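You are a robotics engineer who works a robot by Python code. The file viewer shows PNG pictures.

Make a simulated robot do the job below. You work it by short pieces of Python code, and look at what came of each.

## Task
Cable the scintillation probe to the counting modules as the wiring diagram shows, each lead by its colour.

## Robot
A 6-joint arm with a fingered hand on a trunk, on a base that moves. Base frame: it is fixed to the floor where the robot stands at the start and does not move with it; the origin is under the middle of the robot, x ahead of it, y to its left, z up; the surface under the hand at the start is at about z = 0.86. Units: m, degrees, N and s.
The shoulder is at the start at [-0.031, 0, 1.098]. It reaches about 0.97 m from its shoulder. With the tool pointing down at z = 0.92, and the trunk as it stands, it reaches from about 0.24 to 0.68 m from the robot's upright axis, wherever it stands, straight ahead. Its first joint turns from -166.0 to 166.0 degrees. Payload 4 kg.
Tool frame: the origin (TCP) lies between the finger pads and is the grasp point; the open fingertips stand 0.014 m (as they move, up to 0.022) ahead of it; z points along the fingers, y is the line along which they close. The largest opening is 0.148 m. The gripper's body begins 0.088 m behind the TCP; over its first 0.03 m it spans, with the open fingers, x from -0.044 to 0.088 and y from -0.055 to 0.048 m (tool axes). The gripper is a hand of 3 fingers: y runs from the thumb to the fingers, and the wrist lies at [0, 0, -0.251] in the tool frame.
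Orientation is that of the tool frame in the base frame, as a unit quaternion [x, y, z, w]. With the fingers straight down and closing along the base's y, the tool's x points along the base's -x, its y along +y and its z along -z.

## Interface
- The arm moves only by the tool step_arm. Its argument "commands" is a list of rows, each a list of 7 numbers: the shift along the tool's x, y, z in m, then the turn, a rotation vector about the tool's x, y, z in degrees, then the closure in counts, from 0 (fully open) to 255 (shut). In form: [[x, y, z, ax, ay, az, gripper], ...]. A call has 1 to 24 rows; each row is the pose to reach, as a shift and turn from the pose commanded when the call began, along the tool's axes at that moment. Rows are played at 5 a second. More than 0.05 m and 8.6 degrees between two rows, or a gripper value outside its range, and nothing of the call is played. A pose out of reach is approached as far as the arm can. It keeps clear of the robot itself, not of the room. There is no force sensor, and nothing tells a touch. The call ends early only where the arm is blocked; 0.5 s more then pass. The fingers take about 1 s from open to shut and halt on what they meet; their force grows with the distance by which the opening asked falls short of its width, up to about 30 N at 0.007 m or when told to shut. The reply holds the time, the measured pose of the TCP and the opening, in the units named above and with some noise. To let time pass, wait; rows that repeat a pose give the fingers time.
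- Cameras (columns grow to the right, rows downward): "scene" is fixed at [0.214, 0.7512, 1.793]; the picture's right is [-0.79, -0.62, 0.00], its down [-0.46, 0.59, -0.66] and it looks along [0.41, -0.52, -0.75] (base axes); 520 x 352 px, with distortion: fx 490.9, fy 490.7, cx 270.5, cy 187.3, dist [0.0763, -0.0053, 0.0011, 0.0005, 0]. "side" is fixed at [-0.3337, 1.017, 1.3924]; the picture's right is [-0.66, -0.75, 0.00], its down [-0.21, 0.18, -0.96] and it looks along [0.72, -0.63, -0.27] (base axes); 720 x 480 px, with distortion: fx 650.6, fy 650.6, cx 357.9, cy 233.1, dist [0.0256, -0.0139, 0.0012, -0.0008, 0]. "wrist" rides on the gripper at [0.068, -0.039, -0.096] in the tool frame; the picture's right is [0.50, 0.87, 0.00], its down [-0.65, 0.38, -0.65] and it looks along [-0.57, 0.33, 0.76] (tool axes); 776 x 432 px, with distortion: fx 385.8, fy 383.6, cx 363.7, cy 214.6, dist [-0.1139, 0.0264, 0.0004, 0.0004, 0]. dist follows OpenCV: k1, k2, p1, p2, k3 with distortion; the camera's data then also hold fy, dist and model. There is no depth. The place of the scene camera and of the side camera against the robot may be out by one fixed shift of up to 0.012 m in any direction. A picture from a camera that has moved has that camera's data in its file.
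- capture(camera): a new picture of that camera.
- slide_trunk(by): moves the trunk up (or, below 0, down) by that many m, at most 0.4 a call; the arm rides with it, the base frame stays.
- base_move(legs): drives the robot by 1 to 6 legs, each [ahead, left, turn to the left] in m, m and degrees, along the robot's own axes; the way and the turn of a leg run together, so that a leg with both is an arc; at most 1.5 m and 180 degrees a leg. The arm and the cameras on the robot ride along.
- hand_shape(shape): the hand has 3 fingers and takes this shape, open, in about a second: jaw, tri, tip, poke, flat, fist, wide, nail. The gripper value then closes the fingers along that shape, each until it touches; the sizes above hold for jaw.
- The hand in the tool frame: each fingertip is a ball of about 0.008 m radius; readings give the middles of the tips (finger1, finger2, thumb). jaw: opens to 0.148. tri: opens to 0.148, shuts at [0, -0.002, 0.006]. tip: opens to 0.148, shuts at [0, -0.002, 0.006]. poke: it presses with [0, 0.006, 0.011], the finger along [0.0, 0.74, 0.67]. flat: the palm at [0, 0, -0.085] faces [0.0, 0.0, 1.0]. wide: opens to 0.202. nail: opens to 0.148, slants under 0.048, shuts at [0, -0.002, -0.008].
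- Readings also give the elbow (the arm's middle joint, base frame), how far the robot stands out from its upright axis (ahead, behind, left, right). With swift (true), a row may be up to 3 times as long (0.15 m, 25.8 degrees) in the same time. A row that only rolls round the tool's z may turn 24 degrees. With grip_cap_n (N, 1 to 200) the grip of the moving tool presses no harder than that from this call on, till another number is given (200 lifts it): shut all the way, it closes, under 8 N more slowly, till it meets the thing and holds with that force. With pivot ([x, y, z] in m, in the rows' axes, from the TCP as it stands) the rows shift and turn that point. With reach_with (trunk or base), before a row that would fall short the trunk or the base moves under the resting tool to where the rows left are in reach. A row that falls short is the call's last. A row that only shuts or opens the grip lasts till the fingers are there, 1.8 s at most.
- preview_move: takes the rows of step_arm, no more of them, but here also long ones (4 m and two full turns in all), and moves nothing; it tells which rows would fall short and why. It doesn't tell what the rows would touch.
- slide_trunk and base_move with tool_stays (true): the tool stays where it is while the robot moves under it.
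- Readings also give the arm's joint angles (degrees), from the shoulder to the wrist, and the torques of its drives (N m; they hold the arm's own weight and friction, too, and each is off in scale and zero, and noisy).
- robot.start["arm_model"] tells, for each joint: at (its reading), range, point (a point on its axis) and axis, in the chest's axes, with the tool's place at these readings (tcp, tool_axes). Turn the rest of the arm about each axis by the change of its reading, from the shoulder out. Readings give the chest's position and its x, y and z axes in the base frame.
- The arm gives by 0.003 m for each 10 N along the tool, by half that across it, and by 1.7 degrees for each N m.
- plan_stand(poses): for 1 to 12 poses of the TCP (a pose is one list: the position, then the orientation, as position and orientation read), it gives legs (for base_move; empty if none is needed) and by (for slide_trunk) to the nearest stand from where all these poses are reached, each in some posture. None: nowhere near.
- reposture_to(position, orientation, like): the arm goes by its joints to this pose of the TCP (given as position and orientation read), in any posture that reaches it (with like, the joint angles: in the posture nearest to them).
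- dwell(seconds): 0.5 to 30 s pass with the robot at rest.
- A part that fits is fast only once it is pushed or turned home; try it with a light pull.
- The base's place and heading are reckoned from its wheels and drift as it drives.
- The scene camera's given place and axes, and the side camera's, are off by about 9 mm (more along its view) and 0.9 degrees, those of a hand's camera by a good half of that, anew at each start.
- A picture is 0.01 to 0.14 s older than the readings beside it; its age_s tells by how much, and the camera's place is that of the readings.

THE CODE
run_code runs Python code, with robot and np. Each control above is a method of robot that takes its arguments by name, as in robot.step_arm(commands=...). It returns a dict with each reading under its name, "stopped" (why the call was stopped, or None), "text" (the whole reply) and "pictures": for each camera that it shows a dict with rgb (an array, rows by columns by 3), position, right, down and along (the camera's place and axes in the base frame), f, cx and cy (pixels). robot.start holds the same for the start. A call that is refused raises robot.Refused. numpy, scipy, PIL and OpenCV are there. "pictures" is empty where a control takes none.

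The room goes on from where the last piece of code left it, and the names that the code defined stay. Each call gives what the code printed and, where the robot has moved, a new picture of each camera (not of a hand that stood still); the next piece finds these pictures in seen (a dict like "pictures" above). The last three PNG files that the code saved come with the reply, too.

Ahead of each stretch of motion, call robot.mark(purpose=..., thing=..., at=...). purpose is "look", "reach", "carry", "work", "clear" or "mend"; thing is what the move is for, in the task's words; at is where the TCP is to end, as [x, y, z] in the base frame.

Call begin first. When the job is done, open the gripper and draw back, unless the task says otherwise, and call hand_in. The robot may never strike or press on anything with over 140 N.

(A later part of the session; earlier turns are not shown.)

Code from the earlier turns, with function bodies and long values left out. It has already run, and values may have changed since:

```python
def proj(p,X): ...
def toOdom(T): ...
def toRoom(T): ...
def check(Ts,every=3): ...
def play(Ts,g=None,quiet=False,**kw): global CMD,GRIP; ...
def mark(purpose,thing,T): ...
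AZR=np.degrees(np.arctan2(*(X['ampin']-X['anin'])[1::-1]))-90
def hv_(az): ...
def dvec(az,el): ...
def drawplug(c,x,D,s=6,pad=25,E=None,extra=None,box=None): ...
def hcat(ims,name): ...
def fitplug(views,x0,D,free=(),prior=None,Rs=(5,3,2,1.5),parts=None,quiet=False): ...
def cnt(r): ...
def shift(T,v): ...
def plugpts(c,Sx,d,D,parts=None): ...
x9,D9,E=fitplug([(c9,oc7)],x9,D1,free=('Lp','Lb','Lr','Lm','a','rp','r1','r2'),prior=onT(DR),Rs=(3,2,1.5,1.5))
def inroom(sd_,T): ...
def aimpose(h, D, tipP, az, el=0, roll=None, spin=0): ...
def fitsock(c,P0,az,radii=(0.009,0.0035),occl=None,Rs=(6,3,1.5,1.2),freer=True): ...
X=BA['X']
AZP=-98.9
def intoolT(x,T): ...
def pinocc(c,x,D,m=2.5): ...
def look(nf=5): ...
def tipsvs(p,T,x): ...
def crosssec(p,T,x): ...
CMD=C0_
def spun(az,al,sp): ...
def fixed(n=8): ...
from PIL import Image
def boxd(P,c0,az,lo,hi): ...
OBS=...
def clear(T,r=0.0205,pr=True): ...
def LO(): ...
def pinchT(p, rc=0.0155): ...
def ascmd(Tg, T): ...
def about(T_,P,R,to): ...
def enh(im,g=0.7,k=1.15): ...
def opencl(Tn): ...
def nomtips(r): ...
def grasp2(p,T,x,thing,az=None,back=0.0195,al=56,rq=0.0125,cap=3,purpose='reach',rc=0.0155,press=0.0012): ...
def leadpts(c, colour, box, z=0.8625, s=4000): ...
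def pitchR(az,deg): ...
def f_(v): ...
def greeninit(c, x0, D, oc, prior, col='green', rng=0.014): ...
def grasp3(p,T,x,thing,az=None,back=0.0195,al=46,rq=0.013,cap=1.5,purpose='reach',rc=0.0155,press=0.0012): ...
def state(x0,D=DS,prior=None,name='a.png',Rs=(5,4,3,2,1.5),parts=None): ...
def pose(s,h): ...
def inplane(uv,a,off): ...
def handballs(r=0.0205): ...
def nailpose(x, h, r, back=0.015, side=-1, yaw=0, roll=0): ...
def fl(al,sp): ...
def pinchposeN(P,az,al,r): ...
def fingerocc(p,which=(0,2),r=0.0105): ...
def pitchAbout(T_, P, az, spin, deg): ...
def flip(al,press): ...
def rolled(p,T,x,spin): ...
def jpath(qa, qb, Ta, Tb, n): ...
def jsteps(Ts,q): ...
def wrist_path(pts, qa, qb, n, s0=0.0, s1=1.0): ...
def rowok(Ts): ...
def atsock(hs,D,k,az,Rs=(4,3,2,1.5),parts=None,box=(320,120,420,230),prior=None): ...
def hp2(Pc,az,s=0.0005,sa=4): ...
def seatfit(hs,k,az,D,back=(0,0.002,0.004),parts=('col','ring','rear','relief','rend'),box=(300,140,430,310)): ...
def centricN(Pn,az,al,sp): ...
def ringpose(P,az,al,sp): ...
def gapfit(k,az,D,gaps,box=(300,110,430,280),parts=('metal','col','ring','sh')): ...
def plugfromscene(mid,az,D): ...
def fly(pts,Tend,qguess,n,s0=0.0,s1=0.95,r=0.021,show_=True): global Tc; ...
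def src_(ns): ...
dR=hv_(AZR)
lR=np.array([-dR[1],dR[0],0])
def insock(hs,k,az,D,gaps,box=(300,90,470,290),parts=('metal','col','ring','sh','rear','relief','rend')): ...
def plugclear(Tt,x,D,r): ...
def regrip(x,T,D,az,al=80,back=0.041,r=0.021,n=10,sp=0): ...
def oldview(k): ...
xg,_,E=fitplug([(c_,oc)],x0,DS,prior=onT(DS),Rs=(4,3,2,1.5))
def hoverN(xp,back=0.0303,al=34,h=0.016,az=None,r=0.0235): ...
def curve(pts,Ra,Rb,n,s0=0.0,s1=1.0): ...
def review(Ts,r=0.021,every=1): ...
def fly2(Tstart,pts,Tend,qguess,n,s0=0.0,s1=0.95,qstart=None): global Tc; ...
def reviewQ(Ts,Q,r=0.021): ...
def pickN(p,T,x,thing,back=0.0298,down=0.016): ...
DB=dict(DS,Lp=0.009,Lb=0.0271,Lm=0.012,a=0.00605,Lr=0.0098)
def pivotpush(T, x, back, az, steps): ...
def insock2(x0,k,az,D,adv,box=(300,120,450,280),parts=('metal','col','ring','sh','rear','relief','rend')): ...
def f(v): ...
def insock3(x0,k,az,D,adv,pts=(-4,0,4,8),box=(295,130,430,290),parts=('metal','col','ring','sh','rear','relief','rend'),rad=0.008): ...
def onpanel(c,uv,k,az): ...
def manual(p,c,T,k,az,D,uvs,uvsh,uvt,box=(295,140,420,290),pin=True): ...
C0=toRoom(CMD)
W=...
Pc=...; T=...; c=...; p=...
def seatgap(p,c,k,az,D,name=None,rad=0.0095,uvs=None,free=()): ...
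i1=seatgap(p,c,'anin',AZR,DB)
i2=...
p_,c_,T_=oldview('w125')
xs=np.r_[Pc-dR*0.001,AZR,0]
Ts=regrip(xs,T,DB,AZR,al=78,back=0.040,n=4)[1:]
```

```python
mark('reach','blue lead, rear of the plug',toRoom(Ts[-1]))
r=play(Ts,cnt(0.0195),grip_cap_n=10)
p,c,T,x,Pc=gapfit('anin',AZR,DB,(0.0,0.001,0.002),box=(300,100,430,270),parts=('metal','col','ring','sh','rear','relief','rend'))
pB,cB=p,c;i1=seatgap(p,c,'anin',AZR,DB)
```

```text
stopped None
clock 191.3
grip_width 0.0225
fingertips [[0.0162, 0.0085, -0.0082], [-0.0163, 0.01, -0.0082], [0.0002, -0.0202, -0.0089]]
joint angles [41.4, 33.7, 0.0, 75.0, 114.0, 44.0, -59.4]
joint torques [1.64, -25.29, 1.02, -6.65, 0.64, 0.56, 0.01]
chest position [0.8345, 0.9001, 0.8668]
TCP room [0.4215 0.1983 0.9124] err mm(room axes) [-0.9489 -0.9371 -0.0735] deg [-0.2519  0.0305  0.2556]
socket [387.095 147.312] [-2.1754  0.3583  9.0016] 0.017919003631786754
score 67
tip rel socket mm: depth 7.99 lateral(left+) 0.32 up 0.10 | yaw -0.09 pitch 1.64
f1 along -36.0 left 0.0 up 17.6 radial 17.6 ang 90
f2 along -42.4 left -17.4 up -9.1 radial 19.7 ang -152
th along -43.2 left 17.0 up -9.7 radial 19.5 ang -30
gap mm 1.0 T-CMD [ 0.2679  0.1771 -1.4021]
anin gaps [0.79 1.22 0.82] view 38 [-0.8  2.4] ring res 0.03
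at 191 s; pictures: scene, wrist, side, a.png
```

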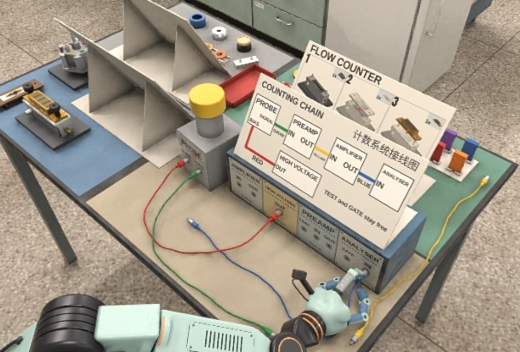

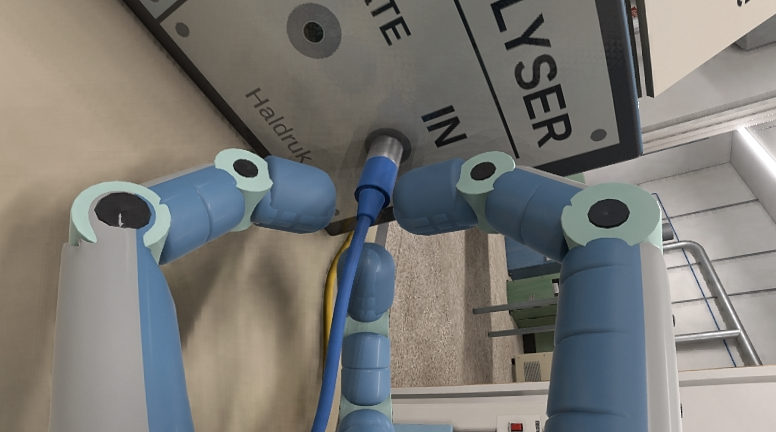

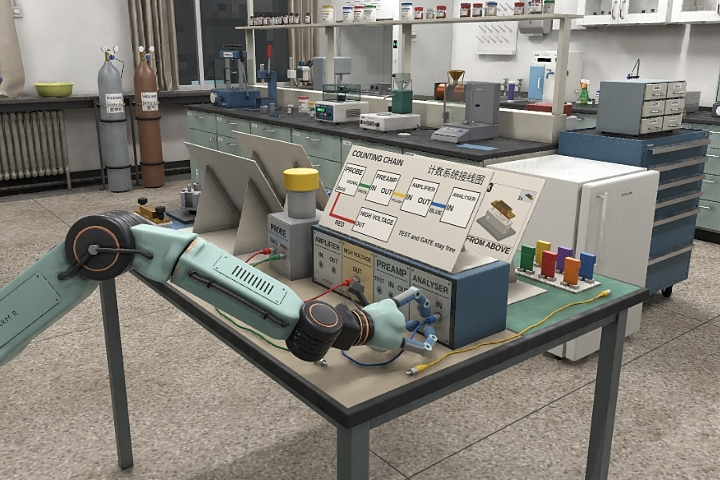

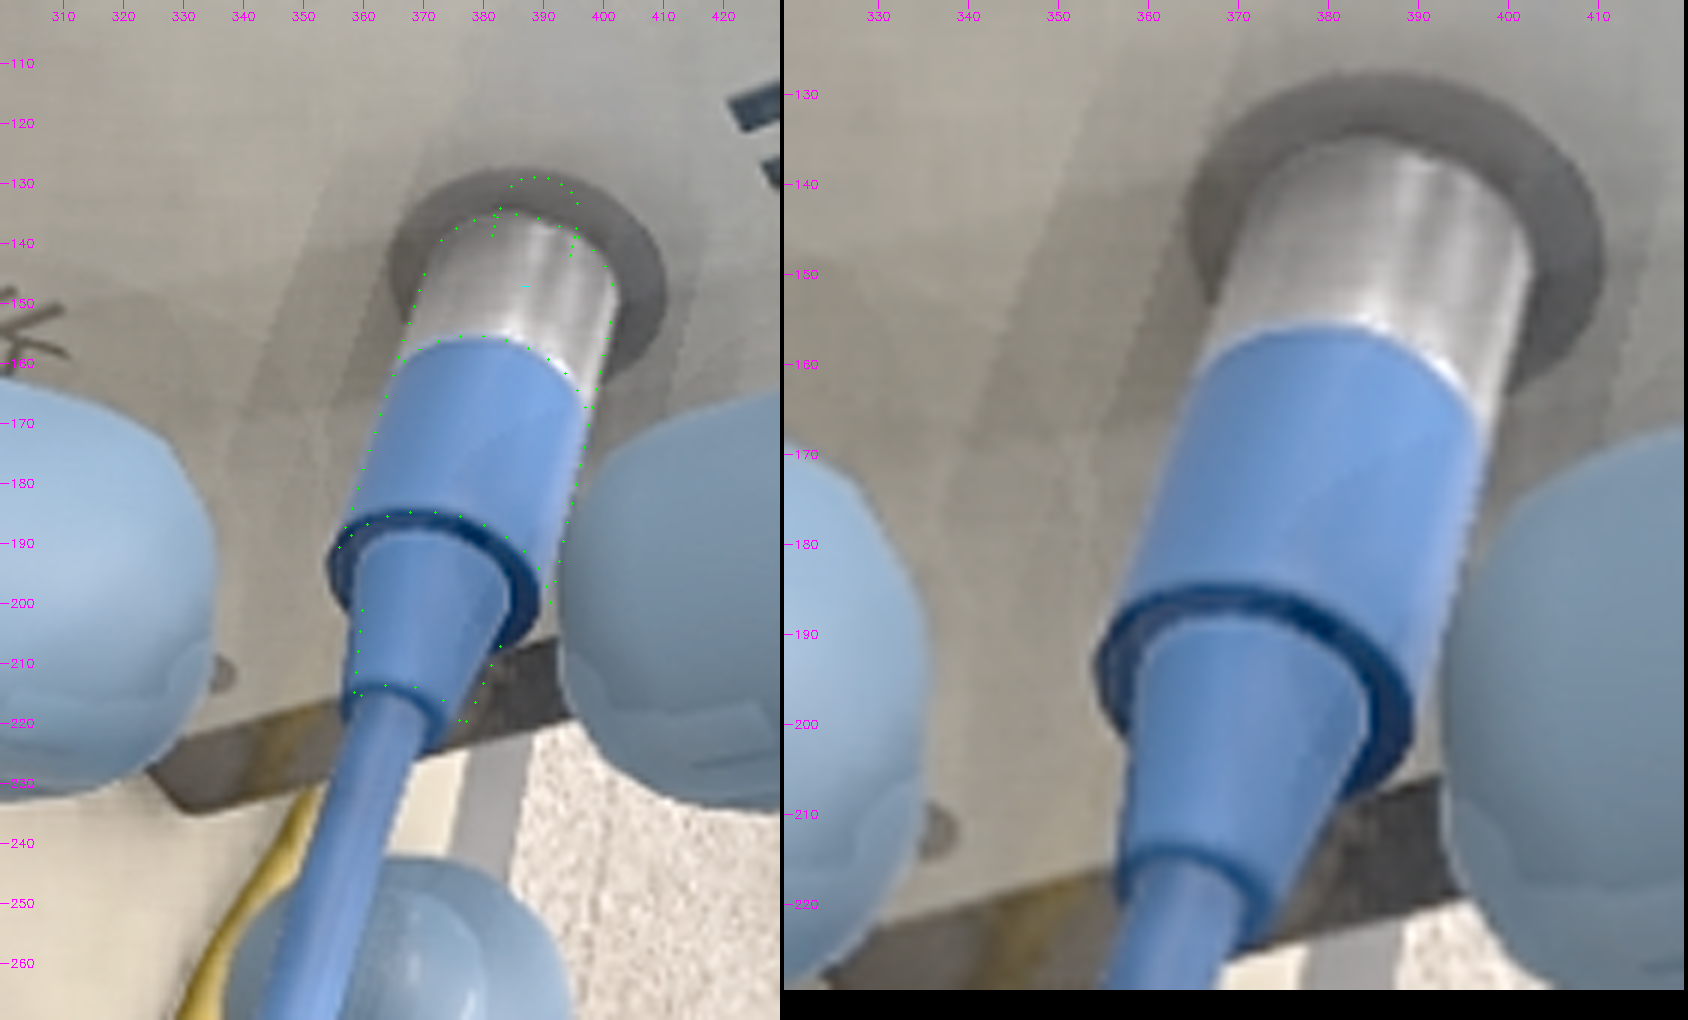

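```python
C0=toRoom(CMD)
W=[shift(C0,dR*s+lR*l+[0,0,z]) for s,l,z in ((0,0,0.0008),(0.0005,0,0.001),(0.003,0.0006,0.0008),(0.007,0.0018,0.0003),(0.0105,0.003,0))]
mark('work','blue lead, plug into ANALYSER IN',W[-1])
r=play([toOdom(t) for t in W],[cnt(0.013)]+[cnt(0.0085)]*4,grip_cap_n=10)
p,c,T=look(2);p,c,T=look(12);print('T-CMD',(T[:3,3]-toRoom(CMD)[:3,3])*1000)
i2=seatgap(p,c,'anin',AZR,DB);hcat([i1,i2],'a.png')
```

```text
stopped None
clock 193.8
grip_width 0.0077
fingertips [[0.0073, 0.0042, -0.0113], [-0.0074, 0.006, -0.0104], [-0.0004, -0.0098, -0.0098]]
joint angles [41.0, 34.1, 0.0, 74.1, 113.7, 43.4, -58.8]
joint torques [-4.75, -24.04, 1.06, -8.08, 0.74, 0.88, 0.01]
chest position [0.8357, 0.9015, 0.867]
TCP room [0.4225 0.1949 0.9122] err mm(room axes) [-2.3213  6.2727 -0.2735] deg [-0.3977 -0.0759  0.3147]
T-CMD [-1.138   8.1462 -1.1888]
anin gaps [0.57 0.89 0.69] view 38 [-1.8  1.8] ring res 0.18
at 194 s; pictures: scene, wrist, side, a.png
```

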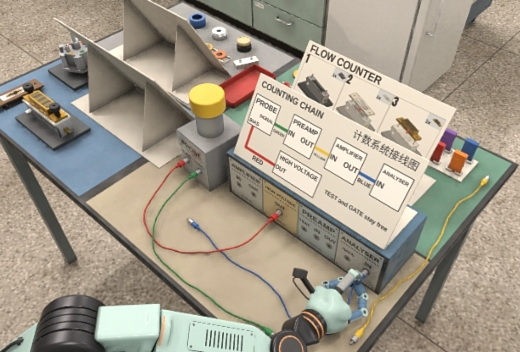

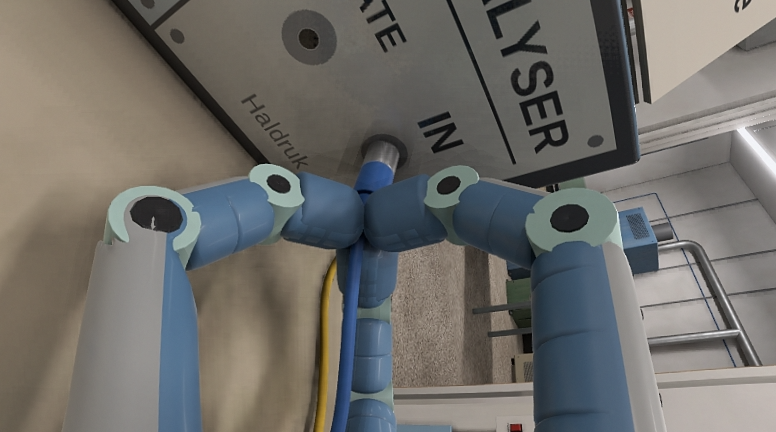

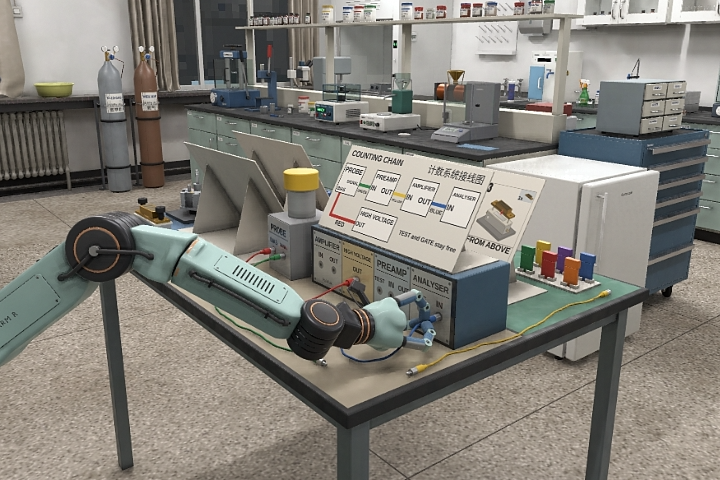

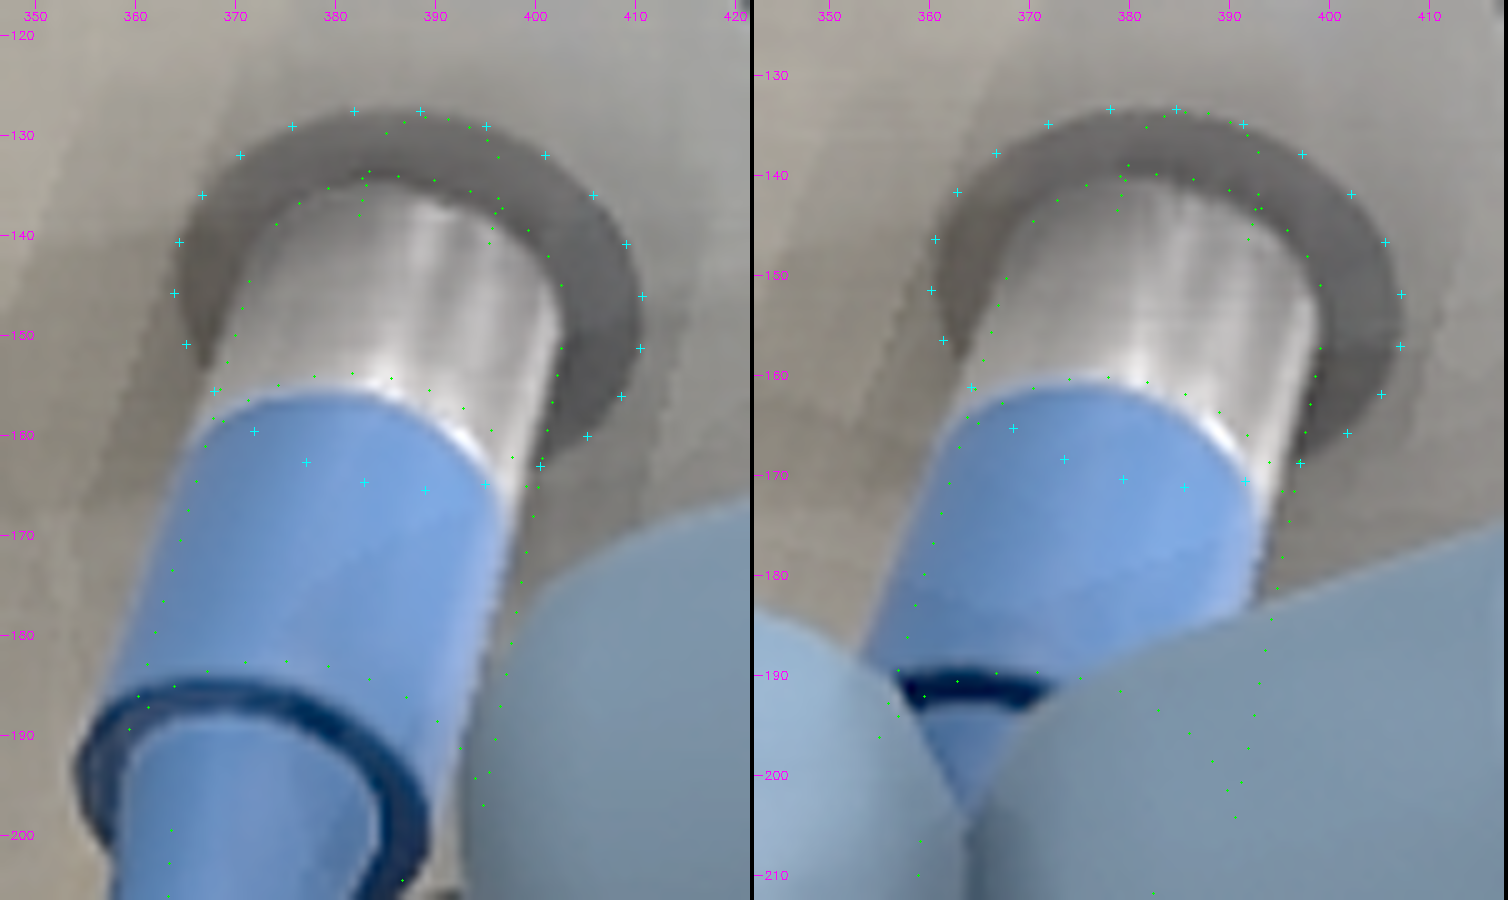

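```python
C0=toRoom(CMD)
r=play([toOdom(shift(C0,dR*0.002-lR*0.0008+[0,0,0.0015]))])
p,c,T=look(2);p,c,T=look(12);print('T-CMD',(T[:3,3]-toRoom(CMD)[:3,3])*1000)
i3=seatgap(p,c,'anin',AZR,DB);hcat([i2,i3],'a.png')
```

```text
stopped None
clock 194.5
grip_width 0.0084
fingertips [[0.0073, 0.0042, -0.0113], [-0.0074, 0.006, -0.0104], [-0.0003, -0.0097, -0.0107]]
joint angles [40.9, 34.2, 0.0, 73.5, 113.2, 43.1, -58.3]
joint torques [-5.16, -24.95, 1.15, -8.67, 0.94, 0.87, 0.01]
chest position [0.8357, 0.9014, 0.867]
TCP room [0.4228 0.1933 0.9143] err mm(room axes) [-1.118   6.6325  0.3265] deg [-0.1619 -0.1253  0.175 ]
T-CMD [-0.399   7.3682 -0.1432]
anin gaps [ 2.   -0.34  1.7 ] view 40 [-2.2 -5.9] ring res 0.18
at 194 s; pictures: scene, wrist, side, a.png
```

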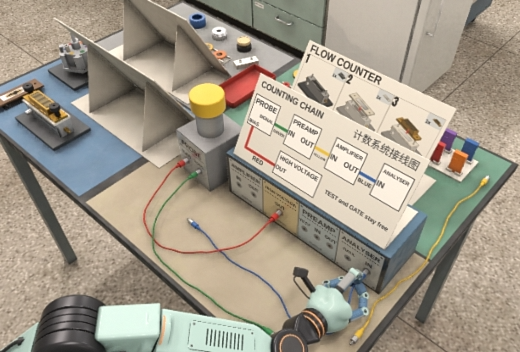

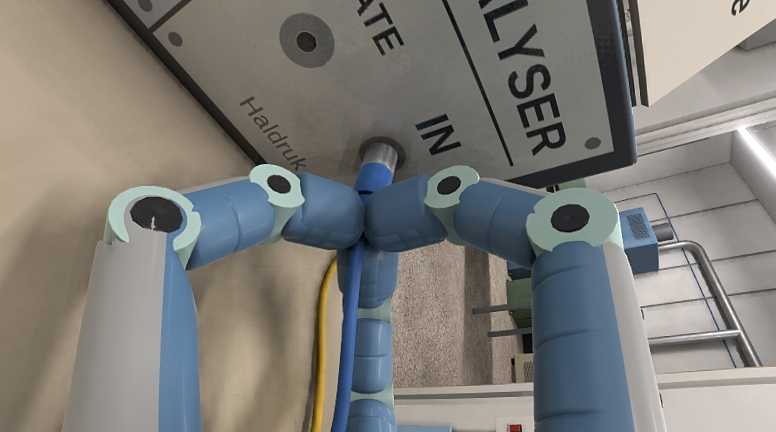

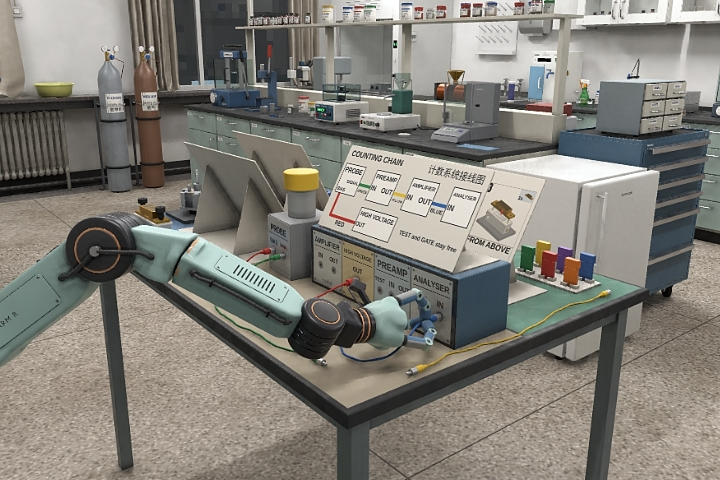

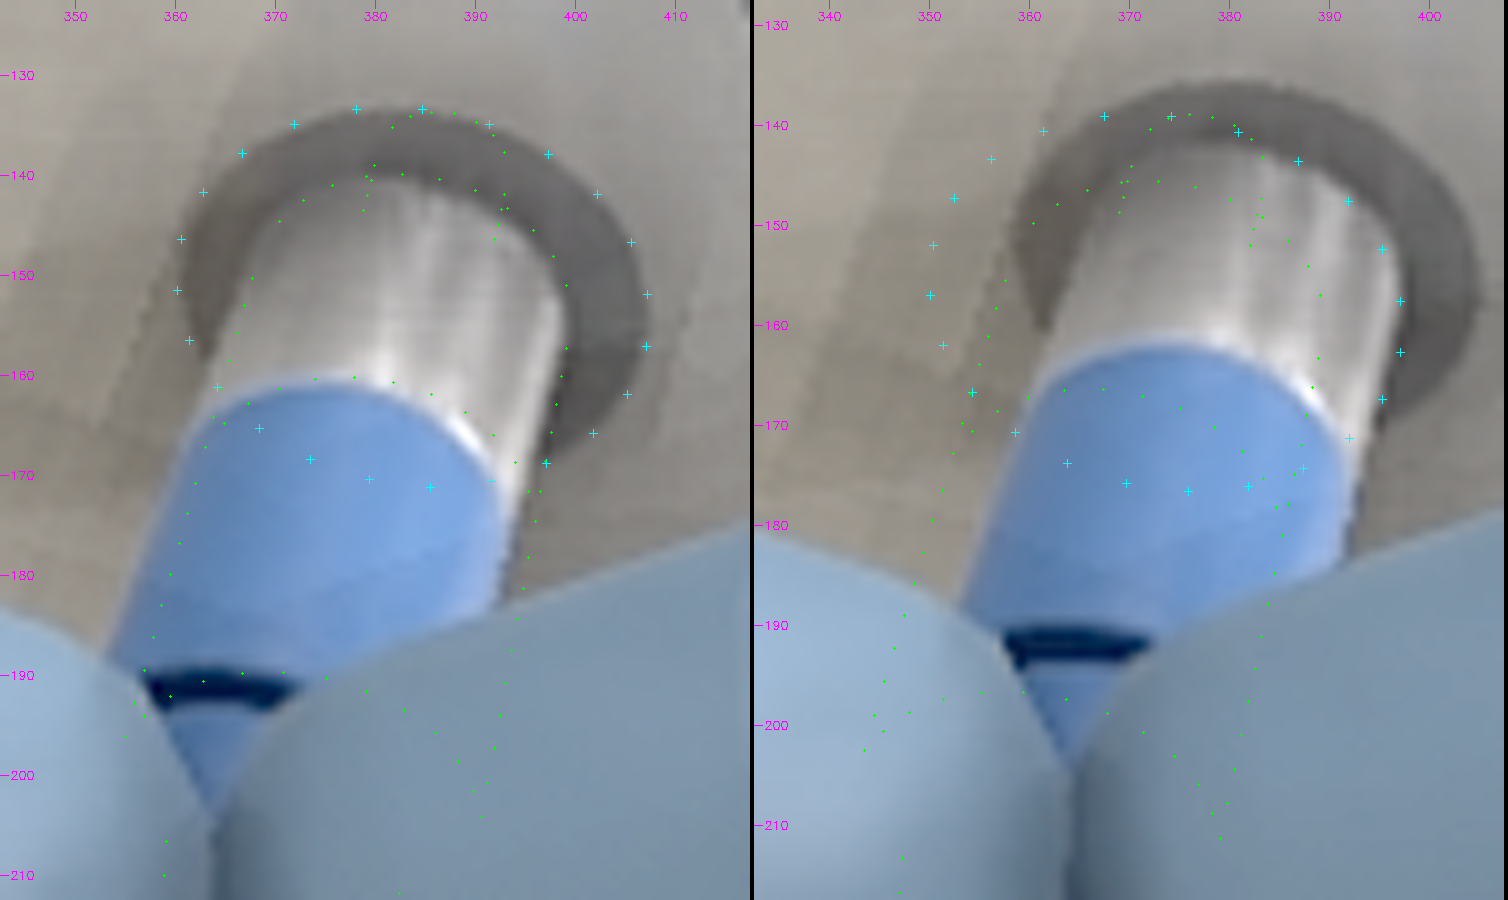

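```python
i3=seatgap(p,c,'anin',AZR,DB,uvs=np.array([381.7,154.5]))
Th=hoverN(xg,az=179.5);C0=toRoom(CMD)
rel_=[toOdom(shift(C0,-dR*0.006-lR*0.0015)),toOdom(shift(C0,-dR*0.010-lR*0.002+[0,0,0.0005])),toOdom(shift(C0,-dR*0.018-lR*0.002+[0,0,0.005]))]
P1=toRoom(rel_[-1])[:3,3]
T2,Q=fly2(toRoom(rel_[-1]),[P1-dR*0.02+[0,0,0.028],[0.455,0.295,0.955],[0.497,0.368,0.93],Th[:3,3]+[-0.001,-0.001,0.018]],Th,[10,15,0,80,-30,62,138],17,0.05,0.95)
reviewQ(T2,Q);Ts=rel_+T2;rowok(Ts)
```

```text
anin gaps [ 0.02 -0.48 -0.13] view 39 [-0.8  1.3] ring res 0.2
[0.423 0.208 0.926] [ 42.  32.  76. 113.  44. -59.] az -94 al 78  {'bluenear': (2.9, 91.8)}
[0.424 0.217 0.941] [ 43.  30.  75. 106.  45. -50.] az -92 al 76  {'bluenear': (14.4, 101.6)}
[0.425 0.228 0.948] [ 45.  29.  73.  96.  46. -36.] az -90 al 72  {}
[0.428 0.241 0.951] [ 46.  28.  72.  86.  48. -21.] az -89 al 67  {}
[0.435 0.255 0.953] [46. 26. 71. 76. 49. -7.] az -88 al 61  {}
[0.442 0.271 0.954] [46. 24. 70. 66. 50.  7.] az -89 al 55  {}
[0.45  0.286 0.955] [45. 22. 70. 56. 51. 21.] az -90 al 49  {}
[0.458 0.3   0.955] [44. 20. 70. 46. 53. 35.] az -93 al 43  {}
[0.465 0.315 0.953] [42. 18. 70. 36. 54. 49.] az -98 al 37  {}
[0.473 0.329 0.949] [40. 17. 70. 26. 55. 63.] az -105 al 32  {}
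[0.482 0.343 0.944] [37. 15. 71. 16. 56. 77.] az -115 al 27  {}
[0.489 0.355 0.938] [34. 14. 72.  6. 57. 91.] az -130 al 25  {}
[0.496 0.366 0.931] [ 31.  14.  74.  -4.  59. 105.] az -146 al 24  {}
[0.502 0.376 0.922] [ 27.  13.  76. -14.  60. 119.] az -162 al 27  {}
[0.507 0.383 0.907] [ 23.  14.  78. -24.  61. 133.] az -174 al 31  {}
[0.508 0.384 0.892] [ 21.  15.  80. -31.  62. 142.] az -180 al 34  {'table': (23.8, 79.3)}
[0.508 0.385 0.884] [ 20.  16.  80. -31.  62. 142.] az 180 al 34  {'table': (16.7, 72.5)}
max turn 9.2 max step 0.017 rows 20
at 194 s; pictures: none, as the robot has not moved
```

```python
T2,Q=fly2(toRoom(rel_[-1]),[P1-dR*0.02+[0,0,0.028],[0.455,0.295,0.955],[0.497,0.368,0.93],Th[:3,3]+[-0.001,-0.001,0.018]],Th,[10,15,0,80,-30,62,138],19,0.04,0.96)
Ts=rel_+T2;rowok(Ts)
mark('clear','blue lead',toRoom(Ts[4]))
r=play(Ts[:3],[cnt(0.0085),cnt(0.018),cnt(0.0215)],quiet=True)
p,c,T=look(2);p,c,T=look(10);i3=seatgap(p,c,'anin',AZR,DB);Image.fromarray(i3).save('b.png')
mark('reach','green lead, free plug',Th)
r=play(Ts[3:],cnt(0.0235))
def tablefit(xp,col,D=DB):
    p,c,T=look(2);p,c,T=look(8);oc=fingerocc(p);x0=greeninit(c,xp,D,oc,None,col=col,rng=0.008);best=[]
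    for b in (-0.003,-0.0015,0,0.0015,0.003):
        xi=x0.copy();xi[:3]+=dvec(x0[3],0)*b;xi[2]=0.8655
        x,_,E=fitplug([(c,oc)],xi,D,prior=lambda v:[(v[2]-0.8655)/0.001,v[4]/0.3],Rs=(4,3,2,1.5),quiet=True)
        best.append((int(sum(((np.abs(((proj(c,P)-e)*n).sum(1))<0.7)&ok).sum() for (t,P),(e,n,ok) in zip(plugpts(c,x[:3],dvec(x[3],x[4]),D),E[0]))),*x))
    best.sort(reverse=True);x=np.array(best[0][1:]);print([b[0] for b in best],x);tipsvs(p,T,x);crosssec(p,T,x);print('T-CMD',(T[:3,3]-toRoom(CMD)[:3,3])*1000)
    hcat([drawplug(c,x,D,6,pad=30)],'a.png');return p,c,T,x
p,c,T,x=tablefit(xg,'green')
```

```text
max turn 8.0 max step 0.016 rows 22
TCP room [0.4232 0.2032 0.9177] err mm(room axes) [ 0.2644 -1.5177 -1.2735] deg [-0.1287  0.0562  0.3526]
anin gaps [ 0.24 -0.63 -0.22] view 37 [-0.3  2.5] ring res 0.23
stopped None
clock 199.9
grip_width 0.0301
fingertips [[0.0196, 0.0121, -0.0074], [-0.0199, 0.0122, -0.0076], [-0.0001, -0.0233, -0.0076]]
joint angles [20.5, 16.0, 0.0, 79.8, -30.6, 61.7, 142.1]
joint torques [-0.21, -21.09, 1.04, -6.57, -0.28, -0.16, -0.11]
chest position [0.8354, 0.8989, 0.8673]
TCP room [0.5079 0.3826 0.8833] err mm(room axes) [-0.4528 -2.0333 -1.1382] deg [-0.0027 -0.1235  0.1606]
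init score 24.7
[69, 69, 44, 43, 41] [  0.4923   0.3855   0.8632 180.2932  -0.2333]
pinch along -30.8 lat 1.2 height over contact 13.3 (each [13.4 13.2]) spread 40.6
f1 along -2.3 left 0.3 up 37.7 radial 37.7 ang 90
f2 along -30.9 left -19.1 up 18.6 radial 26.6 ang 136
th along -30.9 left 21.6 up 18.3 radial 28.3 ang 40
T-CMD [ 1.0494 -0.2828 -2.5353]
at 200 s; pictures: scene, wrist, side, b.png, a.png
```

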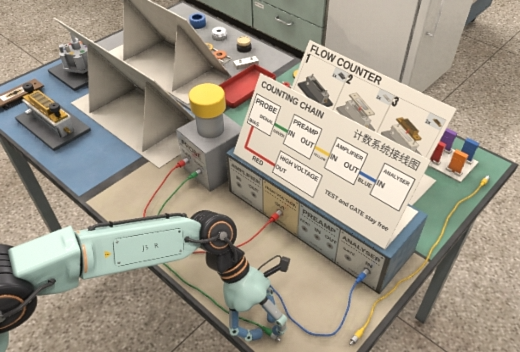

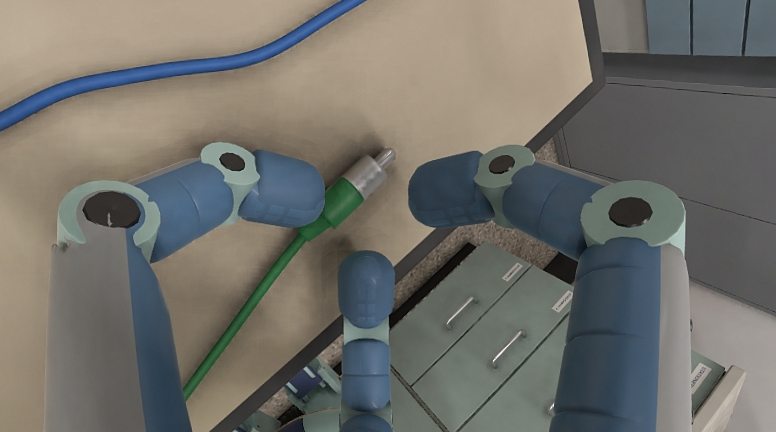

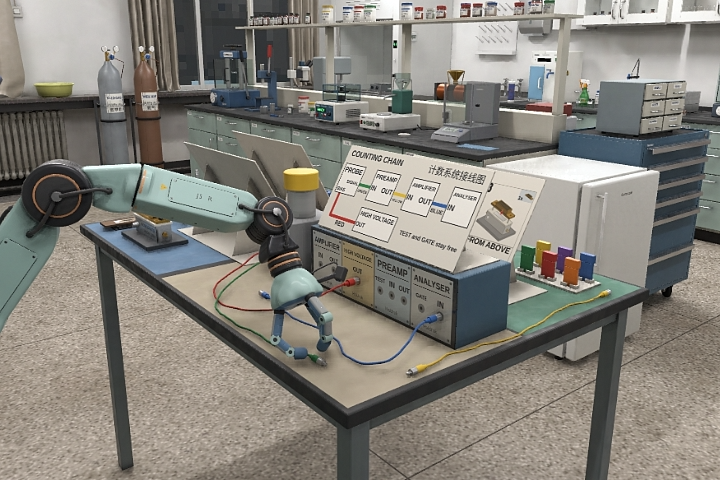

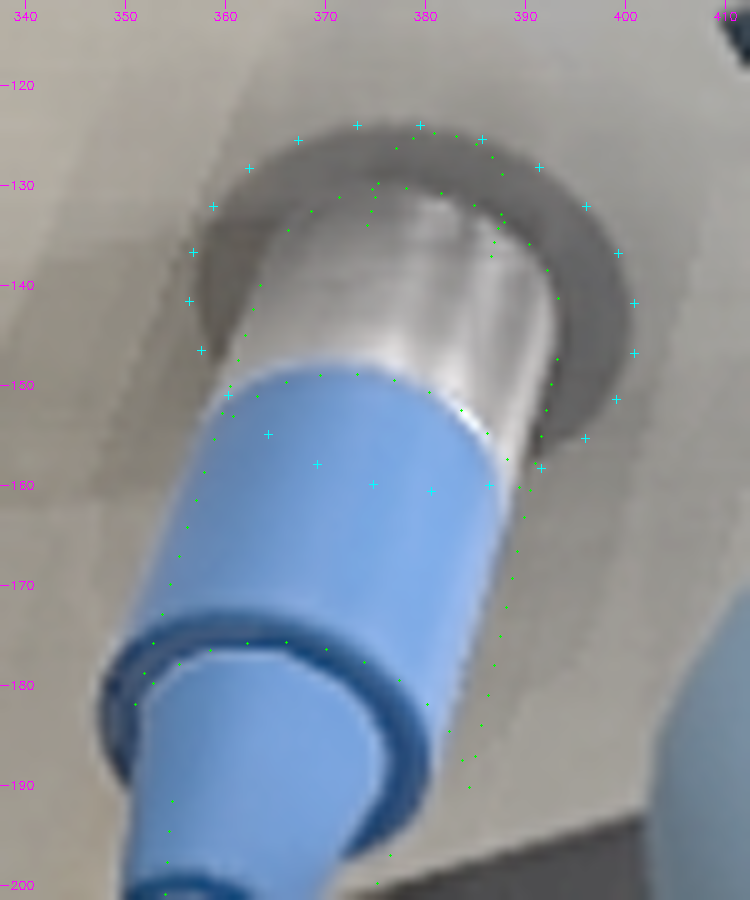

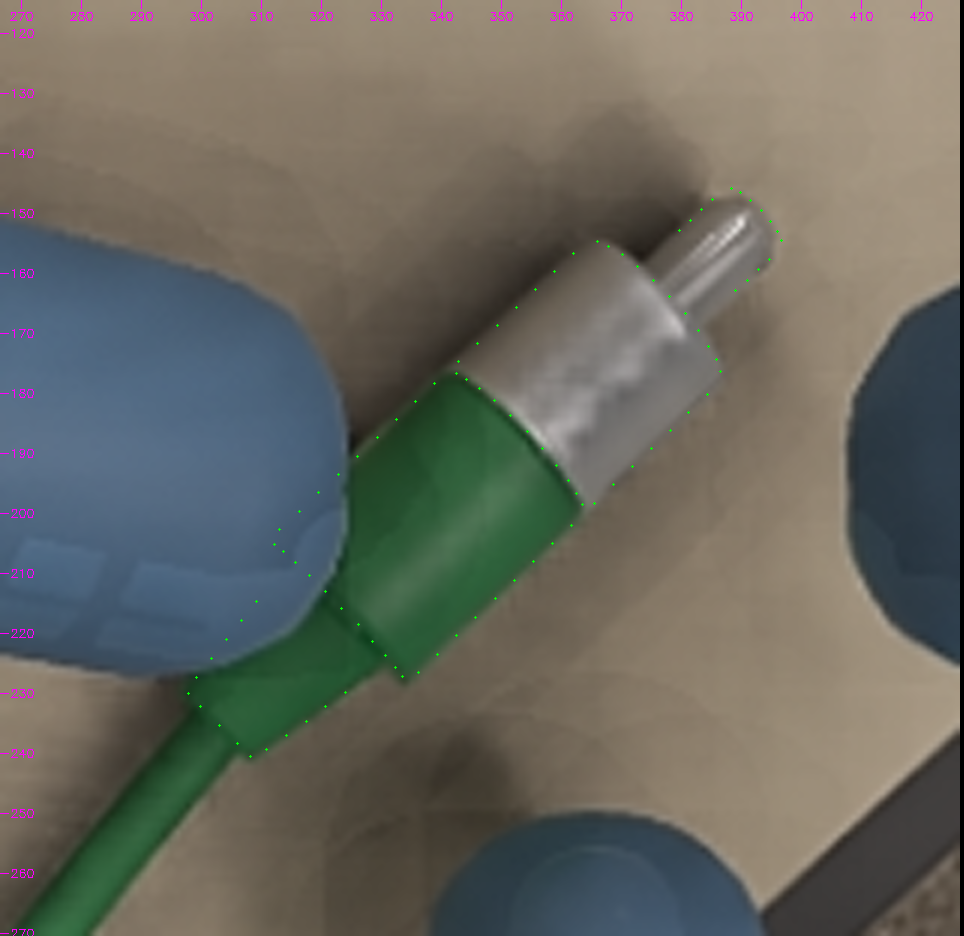

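```python
r=pickN(p,T,x,'green lead, free plug',back=0.0302,down=0.0163)
p,c,T,x=state(x,DB,Rs=(3,2,1.5),name='b.png')
hs=intoolT(x,T)
C0=toRoom(CMD)
if 0.009<r['grip_width']<0.018:
    mark('carry','green lead, free plug',shift(C0,[0.002,-0.004,0.030]))
    r=play([toOdom(shift(C0,v)) for v in ([0,0,0.004],[0,0,0.010],[0.0005,-0.001,0.019],[0.002,-0.004,0.030])])
    p,c,T,x=state(lambda T:inroom(hs,T),DB,Rs=(3,2,1.5))
    hs=intoolT(x,T);print(hs,90-np.degrees(np.arccos(hs[1][2])))
```

```text
shift [-0.6187  1.2245  0.    ]
stopped None
clock 201.5
grip_width 0.0142
fingertips [[0.01, 0.0046, -0.0108], [-0.011, 0.008, -0.0087], [-0.0003, -0.0135, -0.01]]
joint angles [20.5, 16.4, 0.0, 81.9, -31.1, 59.3, 143.6]
joint torques [0.1, -18.83, 0.88, -4.69, -0.21, 0.41, -0.16]
chest position [0.8355, 0.8989, 0.8673]
TCP room [0.5078 0.3843 0.8671] err mm(room axes) [ 0.0781 -1.5601  1.6618] deg [ 0.4587 -0.1616  0.3044]
fit [0.4924 0.3843 0.865 ] [180.43  -2.7 ] {} n 29 med 0.28 sd [0.25 0.41 0.62] [0.53 0.69]
pinch along -26.7 lat -0.9 height over contact 1.6 (each [1.4 1.8]) spread 24.1
f1 along -14.0 left 0.3 up 15.3 radial 15.3 ang 89
f2 along -26.2 left -12.9 up 3.7 radial 13.4 ang 164
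th along -27.7 left 11.1 up 4.0 radial 11.8 ang 20
T-CMD [ 1.0044 -0.9008  0.4113]
stopped None
clock 202.7
grip_width 0.0134
fingertips [[0.0115, 0.0055, -0.0099], [-0.0129, 0.0067, -0.0088], [-0.0003, -0.0135, -0.01]]
joint angles [20.5, 15.7, 0.0, 78.0, -30.0, 63.4, 140.9]
joint torques [-0.33, -20.83, 1.08, -6.43, -0.47, -0.13, -0.04]
chest position [0.8354, 0.8989, 0.8673]
TCP room [0.5091 0.3821 0.893 ] err mm(room axes) [-0.6047  0.205  -2.4382] deg [ 0.1387 -0.237   0.2081]
fit [0.4916 0.3819 0.8935] [-179.69   -5.87] {} n 60 med 0.17 sd [0.08 0.14 0.2 ] [0.31 0.39]
pinch along -28.8 lat -0.7 height over contact 31.5 (each [30.7 32.2]) spread 23.8
f1 along -14.1 left 0.4 up 16.8 radial 16.8 ang 89
f2 along -29.4 left -12.6 up 2.8 radial 12.9 ang 167
th along -29.2 left 11.2 up 4.3 radial 12.0 ang 21
T-CMD [-0.7708  0.6283  0.8942]
(array([0.0115, 0.0057, 0.0121]), array([0.6725, 0.3708, 0.6405])) 39.83027620666895
at 203 s; pictures: scene, wrist, side, b.png, a.png
```

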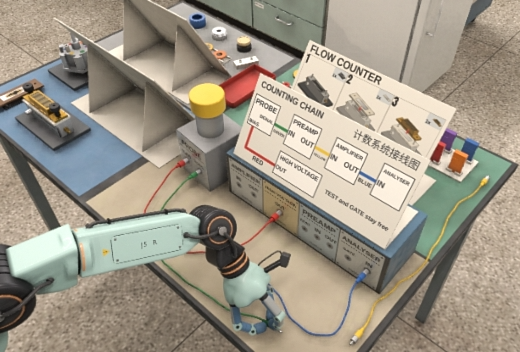

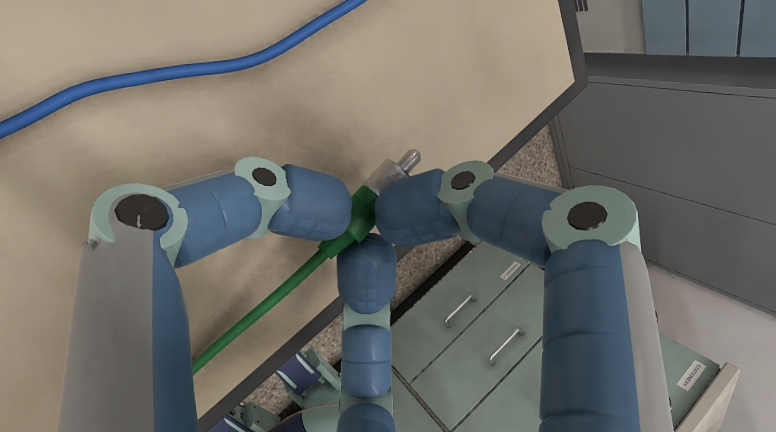

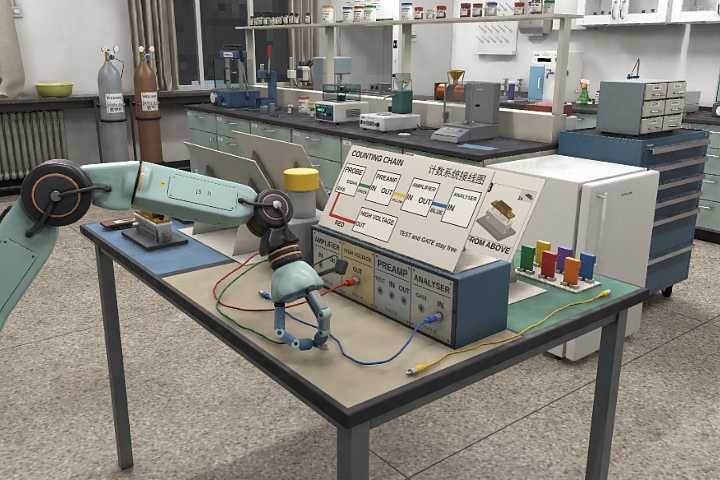

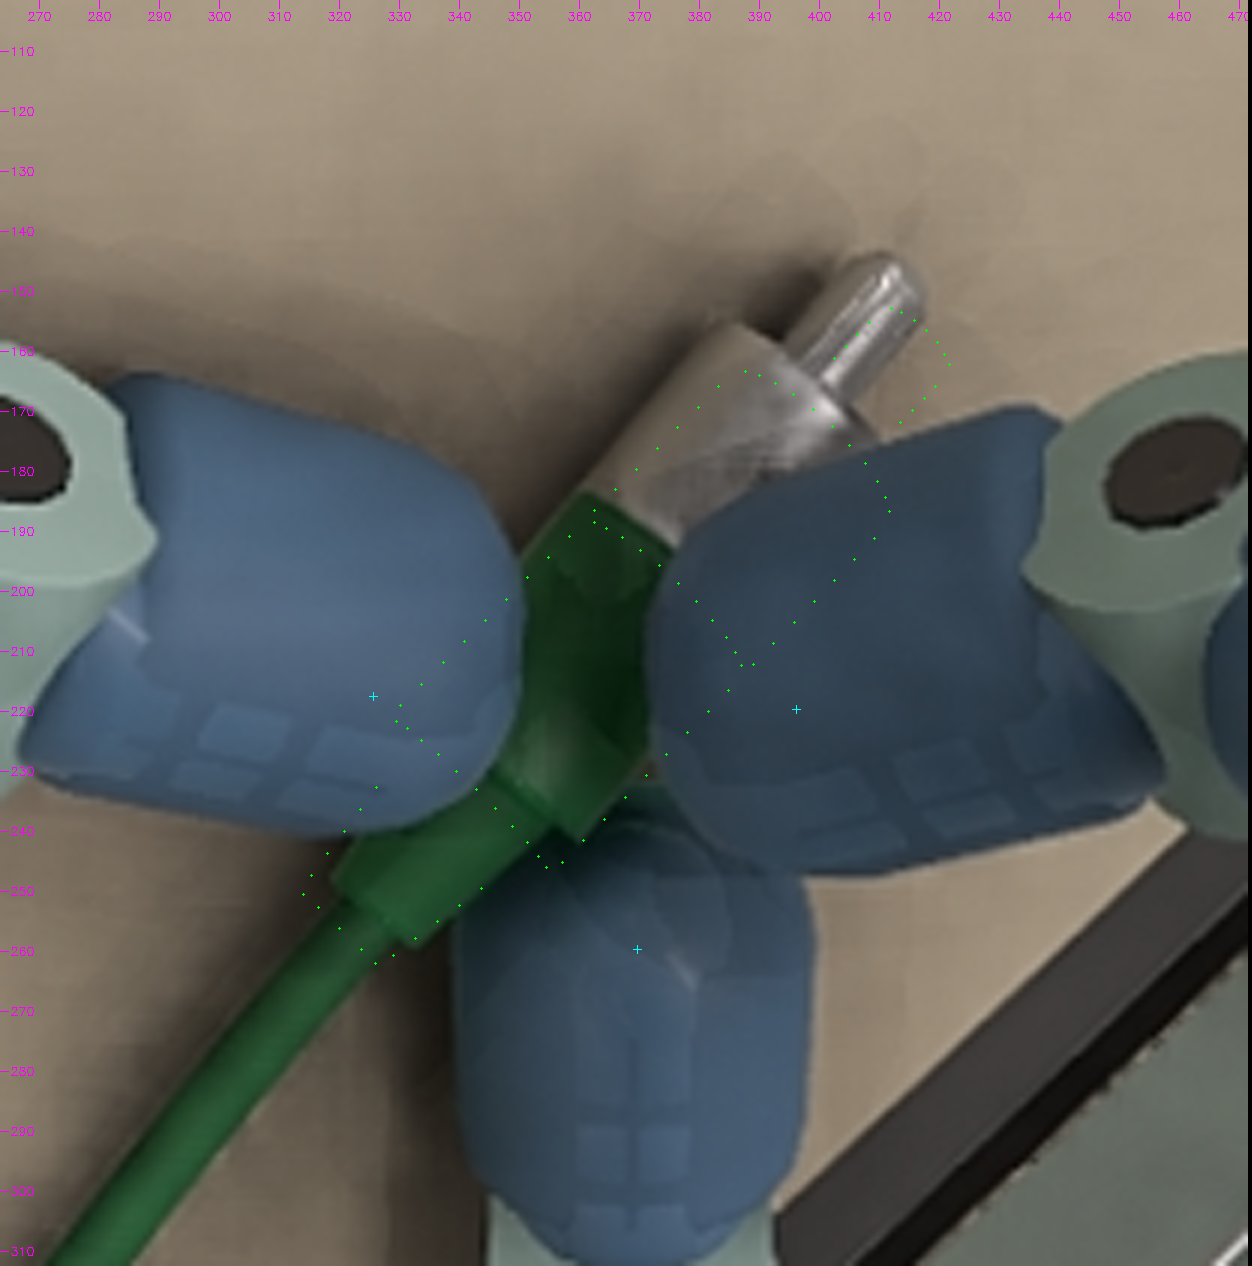

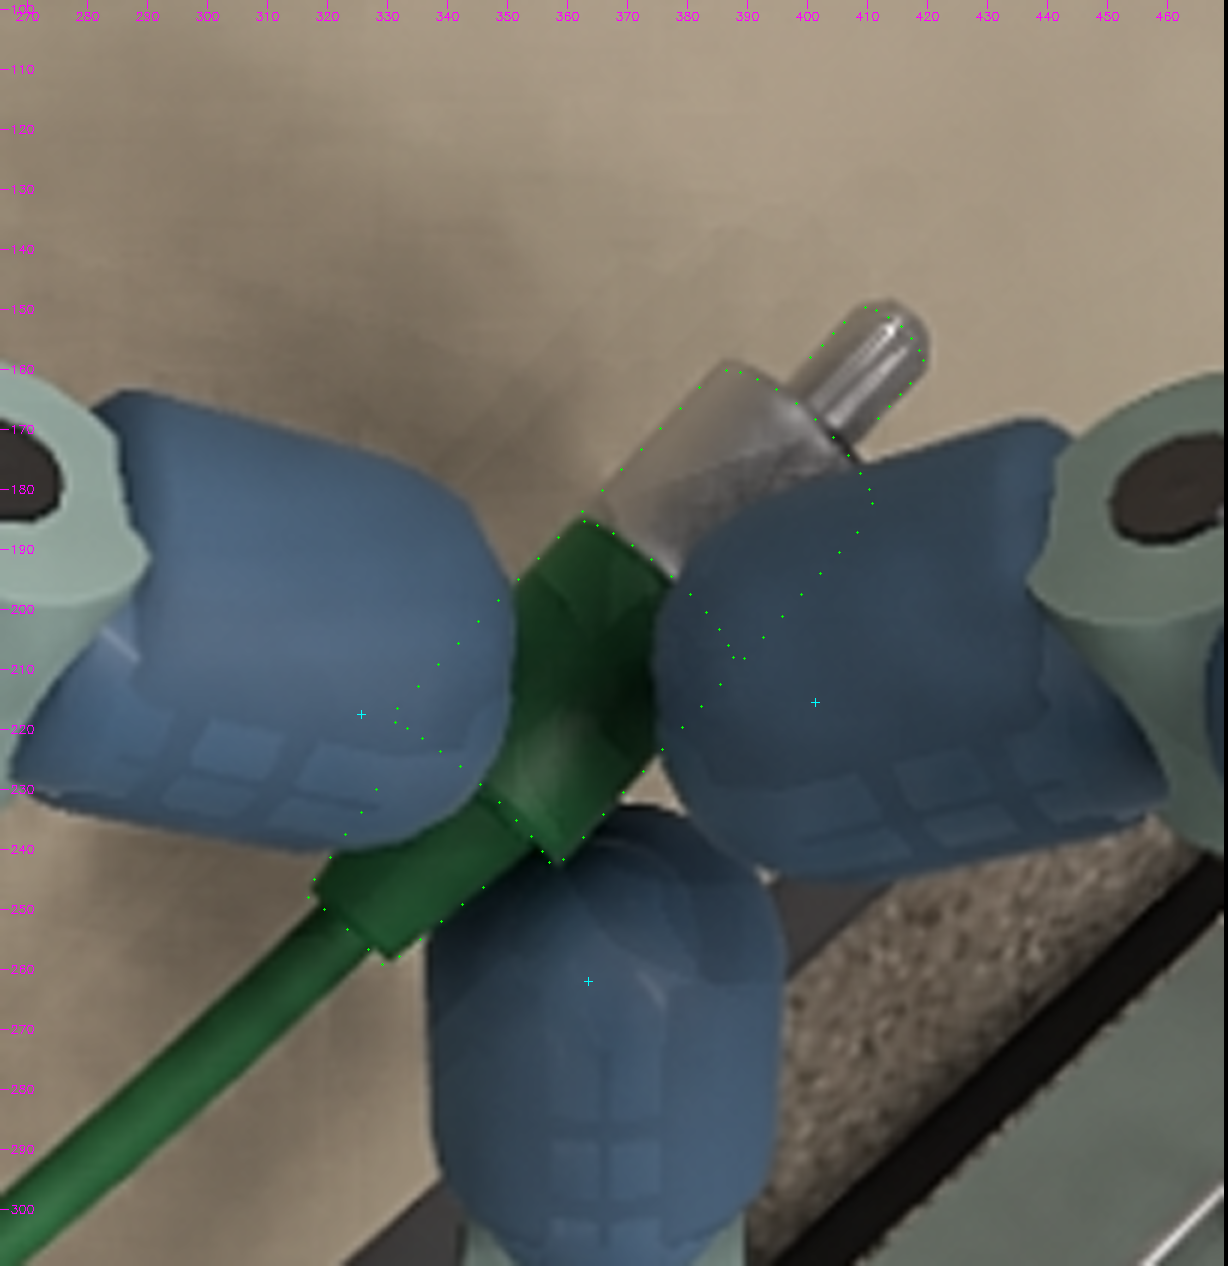

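```python
Ta=aimpose(hs,DB,X['prein']-dR*0.010,AZR,el=4)
for dep in (0,0.003,0.005):
    t=aimpose(hs,DB,X['prein']+dR*dep,AZR,el=4);print(dep,t[:3,3],end=' ');clear(t,0.012)
C0=toRoom(CMD)
Ts=curve([C0[:3,3],[0.520,0.352,0.917],[0.542,0.290,0.930],Ta[:3,3]-dR*0.022+[-0.001,0,0.005],Ta[:3,3]],C0[:3,:3],Ta[:3,:3],15,0,0.87)
review(Ts,0.012)
```

```text
0 [0.5583 0.1848 0.9132] {'rack': (7.6, 48.0), 'card': (19.2, 51.2)}
0.003 [0.5581 0.1818 0.9132] {'rack': (4.6, 45.1), 'card': (16.6, 48.2)}
0.005 [0.558  0.1798 0.9132] {'rack': (2.6, 43.1), 'card': (15.0, 46.2)}
0 [0.512 0.377 0.9  ] [ 20.  15.  79. -30.  61. 138.] 0.0  {}
1 [0.515 0.365 0.91 ] [ 20.  13.  81. -29.  57. 132.] 0.0  {}
2 [0.519 0.354 0.916] [ 21.  11.  82. -28.  52. 126.] 0.0  {}
3 [0.524 0.341 0.921] [ 21.  10.  83. -26.  48. 119.] 0.0  {}
4 [0.529 0.328 0.925] [ 21.  10.  84. -23.  43. 111.] 0.0  {}
5 [0.534 0.314 0.928] [ 22.  10.  85. -18.  39. 101.] 0.0  {}
6 [0.539 0.3   0.93 ] [ 23.  10.  85. -12.  36.  90.] 0.0  {}
7 [0.543 0.286 0.93 ] [24. 10. 84. -4. 33. 78.] 0.0  {}
8 [0.547 0.272 0.929] [25. 11. 83.  6. 32. 63.] 0.0  {}
9 [0.552 0.258 0.927] [26. 13. 82. 16. 31. 49.] 0.0  {}
10 [0.556 0.244 0.924] [27. 15. 80. 26. 33. 34.] 0.0  {}
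11 [0.558 0.23  0.921] [28. 17. 77. 34. 36. 21.] 0.0  {}
12 [0.559 0.216 0.918] [29. 20. 73. 38. 38. 15.] 0.0  {}
13 [0.559 0.202 0.915] [28. 22. 69. 36. 39. 17.] 0.0  {'rack': (24.7, 65.1)}
14 [0.559 0.195 0.913] [28. 24. 67. 35. 39. 18.] 0.0  {'rack': (17.6, 57.8)}
max turn 7.1 max step 0.015 rows 15
at 203 s; pictures: none, as the robot has not moved
```

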